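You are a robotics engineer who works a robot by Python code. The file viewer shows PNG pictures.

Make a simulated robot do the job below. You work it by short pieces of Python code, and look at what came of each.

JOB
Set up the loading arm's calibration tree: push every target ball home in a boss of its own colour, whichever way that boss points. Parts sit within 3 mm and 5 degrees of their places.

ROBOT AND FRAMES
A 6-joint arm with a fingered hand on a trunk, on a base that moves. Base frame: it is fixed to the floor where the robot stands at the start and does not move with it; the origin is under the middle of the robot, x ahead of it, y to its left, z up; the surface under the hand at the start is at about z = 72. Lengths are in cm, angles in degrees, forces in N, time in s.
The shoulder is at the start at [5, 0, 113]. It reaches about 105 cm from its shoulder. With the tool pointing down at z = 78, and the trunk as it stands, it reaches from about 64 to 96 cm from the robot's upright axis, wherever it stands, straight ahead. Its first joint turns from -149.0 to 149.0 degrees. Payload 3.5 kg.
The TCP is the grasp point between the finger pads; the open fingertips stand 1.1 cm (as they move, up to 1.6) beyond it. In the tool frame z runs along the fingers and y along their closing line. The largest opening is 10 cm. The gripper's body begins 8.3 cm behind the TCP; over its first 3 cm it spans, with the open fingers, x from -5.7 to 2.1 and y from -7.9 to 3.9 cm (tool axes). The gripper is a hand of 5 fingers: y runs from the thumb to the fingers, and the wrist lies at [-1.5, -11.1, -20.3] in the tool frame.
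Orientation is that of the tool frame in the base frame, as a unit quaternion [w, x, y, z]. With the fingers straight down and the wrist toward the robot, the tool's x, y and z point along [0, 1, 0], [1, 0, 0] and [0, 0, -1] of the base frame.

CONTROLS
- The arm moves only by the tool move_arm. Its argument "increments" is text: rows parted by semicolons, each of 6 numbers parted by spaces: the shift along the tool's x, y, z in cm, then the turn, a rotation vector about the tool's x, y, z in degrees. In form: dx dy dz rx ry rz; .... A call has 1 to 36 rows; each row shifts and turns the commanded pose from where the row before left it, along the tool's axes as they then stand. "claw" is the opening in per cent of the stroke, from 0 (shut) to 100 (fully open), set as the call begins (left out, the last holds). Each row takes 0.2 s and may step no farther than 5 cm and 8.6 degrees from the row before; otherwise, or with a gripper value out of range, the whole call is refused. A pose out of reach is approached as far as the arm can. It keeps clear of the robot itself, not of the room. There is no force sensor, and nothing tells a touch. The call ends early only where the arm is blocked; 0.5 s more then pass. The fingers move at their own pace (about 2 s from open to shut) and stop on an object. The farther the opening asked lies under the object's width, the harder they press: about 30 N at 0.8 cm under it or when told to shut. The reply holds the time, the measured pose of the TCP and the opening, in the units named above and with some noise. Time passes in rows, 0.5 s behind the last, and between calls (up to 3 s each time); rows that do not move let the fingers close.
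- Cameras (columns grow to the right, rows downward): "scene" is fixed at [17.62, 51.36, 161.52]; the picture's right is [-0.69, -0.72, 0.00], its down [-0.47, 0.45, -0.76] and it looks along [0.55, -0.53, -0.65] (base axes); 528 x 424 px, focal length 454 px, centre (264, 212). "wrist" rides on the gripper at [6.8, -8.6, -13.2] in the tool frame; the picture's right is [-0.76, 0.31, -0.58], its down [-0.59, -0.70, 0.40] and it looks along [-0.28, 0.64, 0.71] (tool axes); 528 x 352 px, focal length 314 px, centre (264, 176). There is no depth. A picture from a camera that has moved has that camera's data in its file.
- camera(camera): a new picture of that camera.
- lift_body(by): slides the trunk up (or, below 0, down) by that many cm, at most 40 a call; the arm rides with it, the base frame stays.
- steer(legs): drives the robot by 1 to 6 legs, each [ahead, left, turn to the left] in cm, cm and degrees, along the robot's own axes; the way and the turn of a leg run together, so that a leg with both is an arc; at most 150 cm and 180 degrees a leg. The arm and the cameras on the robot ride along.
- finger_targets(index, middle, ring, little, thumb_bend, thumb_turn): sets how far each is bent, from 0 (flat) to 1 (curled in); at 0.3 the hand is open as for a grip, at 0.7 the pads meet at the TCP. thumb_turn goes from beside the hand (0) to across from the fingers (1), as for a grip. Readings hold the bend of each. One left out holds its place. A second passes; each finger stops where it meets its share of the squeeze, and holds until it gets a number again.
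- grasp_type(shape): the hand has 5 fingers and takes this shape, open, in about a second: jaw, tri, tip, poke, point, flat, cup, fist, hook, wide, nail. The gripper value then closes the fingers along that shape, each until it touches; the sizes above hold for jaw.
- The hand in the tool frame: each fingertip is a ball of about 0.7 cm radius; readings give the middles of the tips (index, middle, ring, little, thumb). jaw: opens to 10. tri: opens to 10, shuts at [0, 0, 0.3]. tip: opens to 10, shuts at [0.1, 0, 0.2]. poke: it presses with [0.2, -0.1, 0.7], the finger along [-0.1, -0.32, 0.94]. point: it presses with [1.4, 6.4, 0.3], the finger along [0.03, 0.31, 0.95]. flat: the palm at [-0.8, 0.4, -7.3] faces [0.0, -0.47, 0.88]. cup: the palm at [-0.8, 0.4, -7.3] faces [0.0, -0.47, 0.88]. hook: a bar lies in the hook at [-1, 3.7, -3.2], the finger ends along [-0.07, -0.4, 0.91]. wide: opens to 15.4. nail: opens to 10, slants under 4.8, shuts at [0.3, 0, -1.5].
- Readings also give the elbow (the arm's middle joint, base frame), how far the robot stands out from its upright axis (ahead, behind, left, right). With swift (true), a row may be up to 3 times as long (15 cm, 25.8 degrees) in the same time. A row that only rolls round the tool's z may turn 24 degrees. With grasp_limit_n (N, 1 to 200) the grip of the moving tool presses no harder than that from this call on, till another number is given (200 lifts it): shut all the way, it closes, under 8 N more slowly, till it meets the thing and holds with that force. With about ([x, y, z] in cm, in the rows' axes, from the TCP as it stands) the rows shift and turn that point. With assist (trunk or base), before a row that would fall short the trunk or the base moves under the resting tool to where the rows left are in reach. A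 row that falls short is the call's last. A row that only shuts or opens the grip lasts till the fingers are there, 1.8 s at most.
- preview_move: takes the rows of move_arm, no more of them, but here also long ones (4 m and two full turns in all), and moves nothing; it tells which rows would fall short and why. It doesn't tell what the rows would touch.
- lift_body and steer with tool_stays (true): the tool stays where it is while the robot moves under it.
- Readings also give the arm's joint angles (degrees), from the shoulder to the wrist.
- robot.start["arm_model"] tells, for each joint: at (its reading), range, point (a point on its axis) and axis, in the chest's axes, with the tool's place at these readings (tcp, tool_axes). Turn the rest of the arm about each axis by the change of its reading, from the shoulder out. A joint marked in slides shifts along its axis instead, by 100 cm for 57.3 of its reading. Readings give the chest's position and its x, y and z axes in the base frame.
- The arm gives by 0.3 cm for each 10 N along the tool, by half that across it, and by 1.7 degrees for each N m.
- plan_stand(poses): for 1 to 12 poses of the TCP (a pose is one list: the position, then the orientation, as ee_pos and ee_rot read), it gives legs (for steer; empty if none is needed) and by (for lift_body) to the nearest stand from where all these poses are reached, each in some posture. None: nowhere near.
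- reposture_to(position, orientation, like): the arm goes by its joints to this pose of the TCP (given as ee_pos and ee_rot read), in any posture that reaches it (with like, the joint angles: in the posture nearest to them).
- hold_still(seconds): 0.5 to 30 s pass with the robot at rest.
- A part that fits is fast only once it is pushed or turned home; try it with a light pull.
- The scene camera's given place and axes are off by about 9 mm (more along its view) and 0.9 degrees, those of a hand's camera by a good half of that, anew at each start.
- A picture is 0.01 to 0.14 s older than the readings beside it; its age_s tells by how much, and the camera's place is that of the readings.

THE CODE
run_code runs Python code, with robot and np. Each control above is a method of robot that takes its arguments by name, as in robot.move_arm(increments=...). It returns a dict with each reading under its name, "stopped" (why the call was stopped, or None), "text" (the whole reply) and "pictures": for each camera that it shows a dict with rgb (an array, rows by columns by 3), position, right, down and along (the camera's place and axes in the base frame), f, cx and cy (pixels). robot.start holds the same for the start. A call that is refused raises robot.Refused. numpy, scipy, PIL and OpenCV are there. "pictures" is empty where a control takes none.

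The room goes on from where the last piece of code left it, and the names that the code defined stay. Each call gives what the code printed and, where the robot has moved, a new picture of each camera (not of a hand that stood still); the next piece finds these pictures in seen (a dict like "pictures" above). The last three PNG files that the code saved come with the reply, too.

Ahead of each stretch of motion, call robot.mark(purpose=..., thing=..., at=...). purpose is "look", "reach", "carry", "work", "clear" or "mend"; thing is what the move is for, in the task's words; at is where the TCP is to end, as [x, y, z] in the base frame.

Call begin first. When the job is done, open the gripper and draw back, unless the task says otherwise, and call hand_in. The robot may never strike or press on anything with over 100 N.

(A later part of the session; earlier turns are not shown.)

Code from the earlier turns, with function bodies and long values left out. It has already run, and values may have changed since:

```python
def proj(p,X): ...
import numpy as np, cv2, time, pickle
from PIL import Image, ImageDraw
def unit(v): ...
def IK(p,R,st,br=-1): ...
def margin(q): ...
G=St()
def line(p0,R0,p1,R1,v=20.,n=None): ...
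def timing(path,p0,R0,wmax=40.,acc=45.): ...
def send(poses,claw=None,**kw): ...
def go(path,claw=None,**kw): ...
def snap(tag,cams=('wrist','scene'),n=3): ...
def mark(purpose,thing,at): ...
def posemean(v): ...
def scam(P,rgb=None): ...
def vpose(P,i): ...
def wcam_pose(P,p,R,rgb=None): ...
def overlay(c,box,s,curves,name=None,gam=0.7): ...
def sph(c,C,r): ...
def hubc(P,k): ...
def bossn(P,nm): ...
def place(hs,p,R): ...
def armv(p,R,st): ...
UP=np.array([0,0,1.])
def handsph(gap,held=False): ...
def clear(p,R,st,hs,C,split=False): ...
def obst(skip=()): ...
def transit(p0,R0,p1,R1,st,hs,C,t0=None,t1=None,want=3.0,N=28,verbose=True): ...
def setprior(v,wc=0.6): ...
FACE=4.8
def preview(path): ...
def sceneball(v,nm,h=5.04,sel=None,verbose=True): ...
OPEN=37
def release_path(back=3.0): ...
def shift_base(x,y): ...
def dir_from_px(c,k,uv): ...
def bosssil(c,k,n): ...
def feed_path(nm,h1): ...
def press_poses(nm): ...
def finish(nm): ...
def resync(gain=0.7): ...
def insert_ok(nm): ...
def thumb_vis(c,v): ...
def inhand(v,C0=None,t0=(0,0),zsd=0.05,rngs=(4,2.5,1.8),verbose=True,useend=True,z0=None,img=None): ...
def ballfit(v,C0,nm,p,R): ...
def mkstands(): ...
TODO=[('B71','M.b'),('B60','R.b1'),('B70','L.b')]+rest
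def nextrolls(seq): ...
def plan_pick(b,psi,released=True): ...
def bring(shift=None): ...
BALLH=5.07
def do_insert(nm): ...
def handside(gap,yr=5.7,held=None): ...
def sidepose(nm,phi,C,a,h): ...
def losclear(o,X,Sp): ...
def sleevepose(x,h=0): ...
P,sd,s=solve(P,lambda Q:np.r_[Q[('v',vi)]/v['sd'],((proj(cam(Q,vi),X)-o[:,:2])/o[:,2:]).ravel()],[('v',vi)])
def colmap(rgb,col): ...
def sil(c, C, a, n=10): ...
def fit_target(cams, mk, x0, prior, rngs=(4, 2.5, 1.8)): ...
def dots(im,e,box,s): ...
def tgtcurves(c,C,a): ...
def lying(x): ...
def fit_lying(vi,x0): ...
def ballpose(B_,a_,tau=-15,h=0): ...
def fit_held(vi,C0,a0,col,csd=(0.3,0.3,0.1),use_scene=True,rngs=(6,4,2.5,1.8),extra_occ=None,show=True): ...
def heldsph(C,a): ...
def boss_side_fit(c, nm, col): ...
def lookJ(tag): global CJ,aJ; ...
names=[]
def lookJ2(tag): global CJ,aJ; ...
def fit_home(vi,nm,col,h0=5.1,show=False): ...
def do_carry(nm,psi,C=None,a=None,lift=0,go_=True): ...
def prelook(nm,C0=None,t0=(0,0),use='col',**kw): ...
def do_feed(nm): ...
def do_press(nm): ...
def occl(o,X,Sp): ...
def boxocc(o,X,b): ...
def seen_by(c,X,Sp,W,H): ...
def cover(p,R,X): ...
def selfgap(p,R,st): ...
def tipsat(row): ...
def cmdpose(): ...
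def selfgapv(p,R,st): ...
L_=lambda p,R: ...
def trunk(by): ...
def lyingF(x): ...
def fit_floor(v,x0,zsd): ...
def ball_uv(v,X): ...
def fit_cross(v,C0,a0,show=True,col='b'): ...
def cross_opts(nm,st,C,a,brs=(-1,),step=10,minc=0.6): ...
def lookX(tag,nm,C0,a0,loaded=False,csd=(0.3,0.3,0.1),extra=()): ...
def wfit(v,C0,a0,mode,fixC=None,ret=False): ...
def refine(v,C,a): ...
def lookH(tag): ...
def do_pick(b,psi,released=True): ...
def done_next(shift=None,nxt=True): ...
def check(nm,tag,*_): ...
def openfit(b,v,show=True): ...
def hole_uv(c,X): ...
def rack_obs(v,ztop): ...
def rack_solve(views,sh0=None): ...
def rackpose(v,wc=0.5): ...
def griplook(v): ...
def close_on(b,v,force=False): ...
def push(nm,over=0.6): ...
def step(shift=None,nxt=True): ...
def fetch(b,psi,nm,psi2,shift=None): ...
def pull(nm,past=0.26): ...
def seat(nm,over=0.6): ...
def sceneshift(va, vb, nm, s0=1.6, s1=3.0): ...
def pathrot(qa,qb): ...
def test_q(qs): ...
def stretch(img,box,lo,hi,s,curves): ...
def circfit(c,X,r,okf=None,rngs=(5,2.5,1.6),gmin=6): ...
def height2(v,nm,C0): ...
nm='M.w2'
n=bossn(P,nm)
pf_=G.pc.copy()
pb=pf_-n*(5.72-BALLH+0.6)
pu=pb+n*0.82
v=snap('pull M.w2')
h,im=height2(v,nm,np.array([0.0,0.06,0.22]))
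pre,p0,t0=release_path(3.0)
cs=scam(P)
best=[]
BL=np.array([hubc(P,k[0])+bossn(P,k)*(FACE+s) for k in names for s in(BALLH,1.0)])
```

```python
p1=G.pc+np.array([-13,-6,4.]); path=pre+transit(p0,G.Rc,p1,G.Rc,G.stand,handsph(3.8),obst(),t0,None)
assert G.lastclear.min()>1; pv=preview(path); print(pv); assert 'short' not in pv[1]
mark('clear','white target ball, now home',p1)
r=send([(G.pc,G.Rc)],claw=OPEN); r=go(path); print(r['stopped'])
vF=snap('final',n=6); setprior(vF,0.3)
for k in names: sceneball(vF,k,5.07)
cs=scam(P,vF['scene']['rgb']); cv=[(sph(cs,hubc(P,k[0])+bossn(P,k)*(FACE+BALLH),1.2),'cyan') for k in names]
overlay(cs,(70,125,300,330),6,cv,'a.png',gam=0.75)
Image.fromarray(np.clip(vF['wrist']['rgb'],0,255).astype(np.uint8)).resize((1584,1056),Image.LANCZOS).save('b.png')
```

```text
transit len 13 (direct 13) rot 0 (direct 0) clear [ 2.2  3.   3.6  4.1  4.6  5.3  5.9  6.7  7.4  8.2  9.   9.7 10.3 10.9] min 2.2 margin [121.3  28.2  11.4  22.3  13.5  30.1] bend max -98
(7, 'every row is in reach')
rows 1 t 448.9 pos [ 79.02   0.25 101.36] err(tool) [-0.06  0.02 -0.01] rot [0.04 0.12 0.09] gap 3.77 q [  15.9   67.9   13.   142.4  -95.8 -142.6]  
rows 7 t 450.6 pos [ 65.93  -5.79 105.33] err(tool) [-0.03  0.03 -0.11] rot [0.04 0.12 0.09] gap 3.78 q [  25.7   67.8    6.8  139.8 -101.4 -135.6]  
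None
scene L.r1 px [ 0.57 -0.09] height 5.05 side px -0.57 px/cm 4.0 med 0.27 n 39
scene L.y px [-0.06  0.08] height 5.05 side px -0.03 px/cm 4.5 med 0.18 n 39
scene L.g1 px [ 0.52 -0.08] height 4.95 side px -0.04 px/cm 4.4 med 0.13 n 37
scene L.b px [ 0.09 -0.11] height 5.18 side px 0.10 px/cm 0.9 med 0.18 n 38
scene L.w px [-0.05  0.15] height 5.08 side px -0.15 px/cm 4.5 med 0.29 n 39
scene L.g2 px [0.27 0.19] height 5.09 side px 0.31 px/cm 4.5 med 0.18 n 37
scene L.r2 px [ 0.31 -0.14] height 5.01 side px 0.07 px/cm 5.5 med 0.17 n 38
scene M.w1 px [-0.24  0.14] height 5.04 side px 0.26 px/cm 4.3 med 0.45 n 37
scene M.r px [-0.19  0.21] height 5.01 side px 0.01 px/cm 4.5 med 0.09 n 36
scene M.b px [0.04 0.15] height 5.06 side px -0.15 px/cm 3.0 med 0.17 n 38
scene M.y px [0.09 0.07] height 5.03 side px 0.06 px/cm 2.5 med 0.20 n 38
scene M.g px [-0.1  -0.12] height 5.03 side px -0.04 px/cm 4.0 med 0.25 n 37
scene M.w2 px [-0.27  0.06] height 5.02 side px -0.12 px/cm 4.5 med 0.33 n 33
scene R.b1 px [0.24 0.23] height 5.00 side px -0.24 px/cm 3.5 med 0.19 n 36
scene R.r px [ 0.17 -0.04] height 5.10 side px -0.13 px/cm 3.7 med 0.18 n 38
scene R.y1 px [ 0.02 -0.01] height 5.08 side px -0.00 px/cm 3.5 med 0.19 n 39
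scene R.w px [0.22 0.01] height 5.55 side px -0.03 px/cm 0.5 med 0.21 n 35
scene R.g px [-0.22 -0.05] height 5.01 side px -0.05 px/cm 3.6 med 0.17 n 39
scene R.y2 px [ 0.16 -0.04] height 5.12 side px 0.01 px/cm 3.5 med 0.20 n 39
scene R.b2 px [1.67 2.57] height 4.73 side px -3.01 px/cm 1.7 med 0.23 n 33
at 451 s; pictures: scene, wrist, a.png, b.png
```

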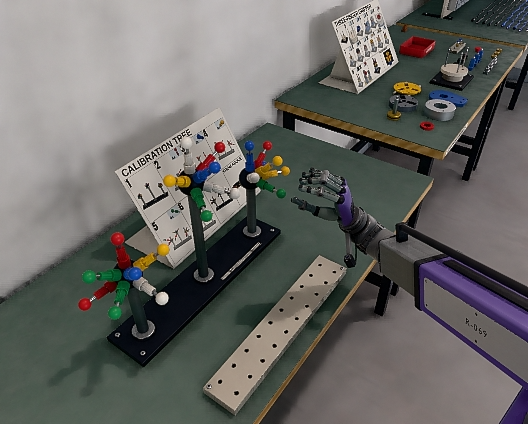

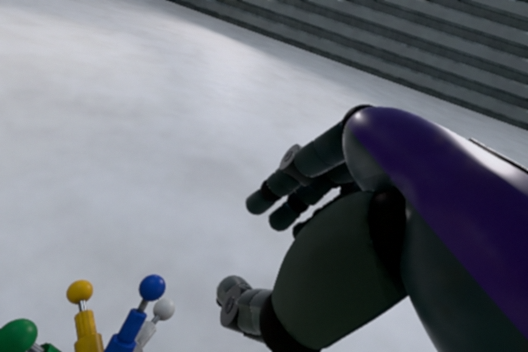

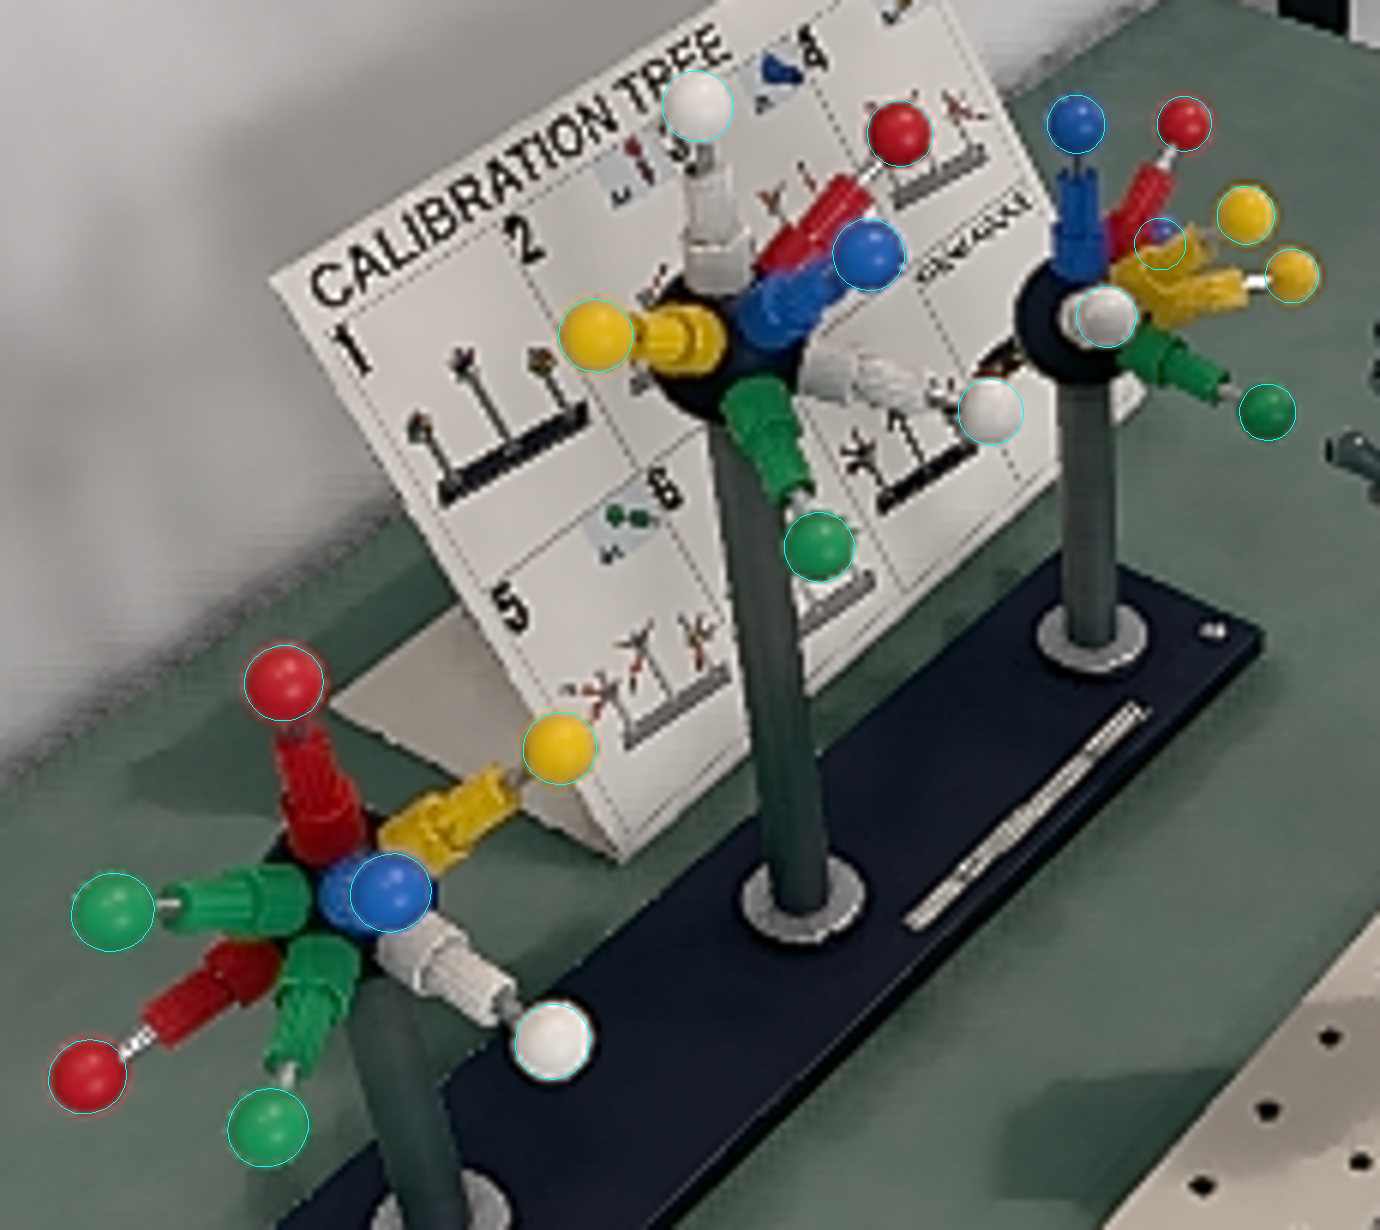

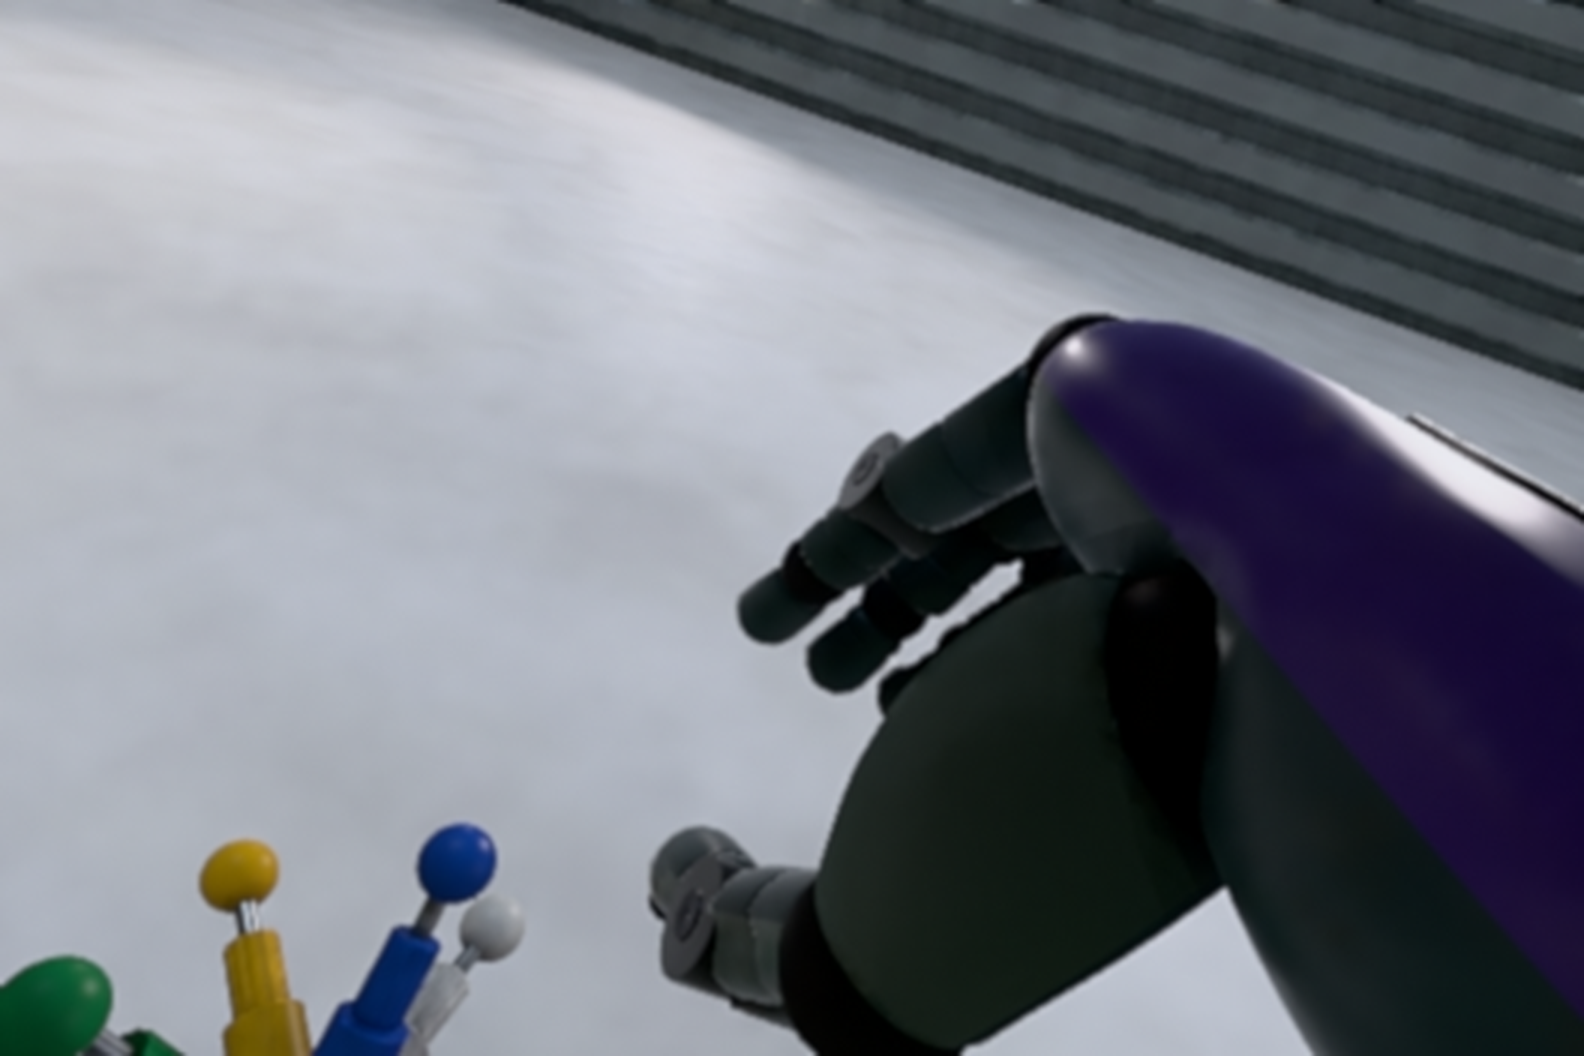

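```python
def wristball(i,k):
    v=G.views[i]; p,R=vpose(P,i); img=v['wrist']['rgb'] if k[2]=='w' else colmap(v['wrist']['rgb'],k[2]); c=wcam_pose(P,p,R,img); n=bossn(P,k); X=hubc(P,k[0])+n*(FACE+BALLH); u=proj(c,X)
    if (X-c['position'])@c['along']<5 or not(25<u[0]<500 and 25<u[1]<330) or losclear(c['position'],X,place(handsph(2,True),p,R)[:-18])<1.2: return
    X2,e,m,b=circfit(c,X,1.2); d=proj(c,X+n*0.1)-u; d*=10; er=proj(c,X2)-u; s=c['f']/np.linalg.norm(X-c['position'])
    if np.linalg.norm(d)>5 and len(e)>45: print('  ',k,'in',v['tag'],'height %.2f side %.2f cm (med %.2f n %d)'%(BALLH+er@d/(d@d),(er[0]*d[1]-er[1]*d[0])/np.linalg.norm(d)/s,m,len(e)))
idx=[i for i,w_ in enumerate(G.views) if w_['tag'].startswith('pre ') and ('v',i) in P]
first={'L.b':86,'R.b2':35,'L.y':112,'M.y':118,'R.w':max(i for i,w_ in enumerate(G.views) if w_['tag']=='pull R.w')}
for k in first:
    for i in idx:
        if i>first[k]: wristball(i,k)
sceneball([w_ for w_ in G.views if w_['tag']=='pre R.y2'][0],'R.b2',5.07)
# droop that a loose ball would show in the scene picture
for k in('R.w','L.b','L.y','M.y'):
    n_=bossn(P,k); X=hubc(P,k[0])+n_*(FACE+BALLH); g_=unit(-UP+n_*n_[2]); print(k,'2 deg droop would be',(proj(cs,X+g_*0.2)-proj(cs,X)).round(2),'px')
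# rest of the room against the first picture
A0=robot.start['pictures']['scene']['rgb']; Image.fromarray(np.concatenate([A0,np.clip(vF['scene']['rgb'],0,255).astype(np.uint8)],1)).resize((1584,636),Image.LANCZOS).save('a.png')
```

```text
L.b in pre L.y height 5.10 side -0.00 cm (med 0.07 n 78)
   L.y in pre M.y height 5.04 side -0.02 cm (med 0.08 n 78)
   L.y in pre R.g height 5.03 side 0.10 cm (med 0.07 n 78)
   L.y in pre L.w height 5.07 side 0.02 cm (med 0.06 n 78)
   M.y in pre M.w1 height 5.05 side 0.04 cm (med 0.08 n 78)
   M.y in pre M.w2 height 5.07 side -0.03 cm (med 0.06 n 70)
scene R.b2 px [-0.19  0.44] height 4.81 side px -0.19 px/cm 1.7 med 1.01 n 37
R.w 2 deg droop would be [0.08 0.82] px
L.b 2 deg droop would be [0.42 0.99] px
L.y 2 deg droop would be [0.7  0.52] px
M.y 2 deg droop would be [-0.18  0.99] px
at 451 s; pictures: a.png
```

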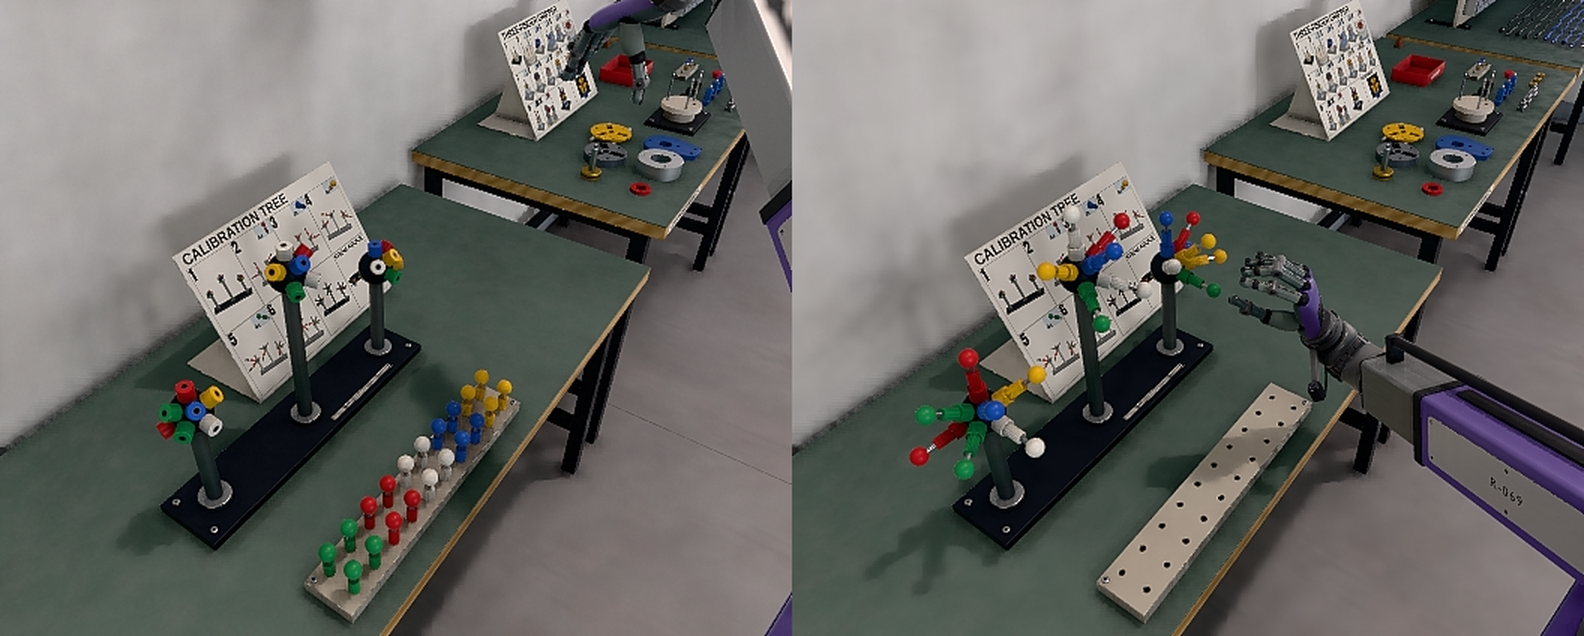

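Request:
hand_in()

```text
Handed in.
```

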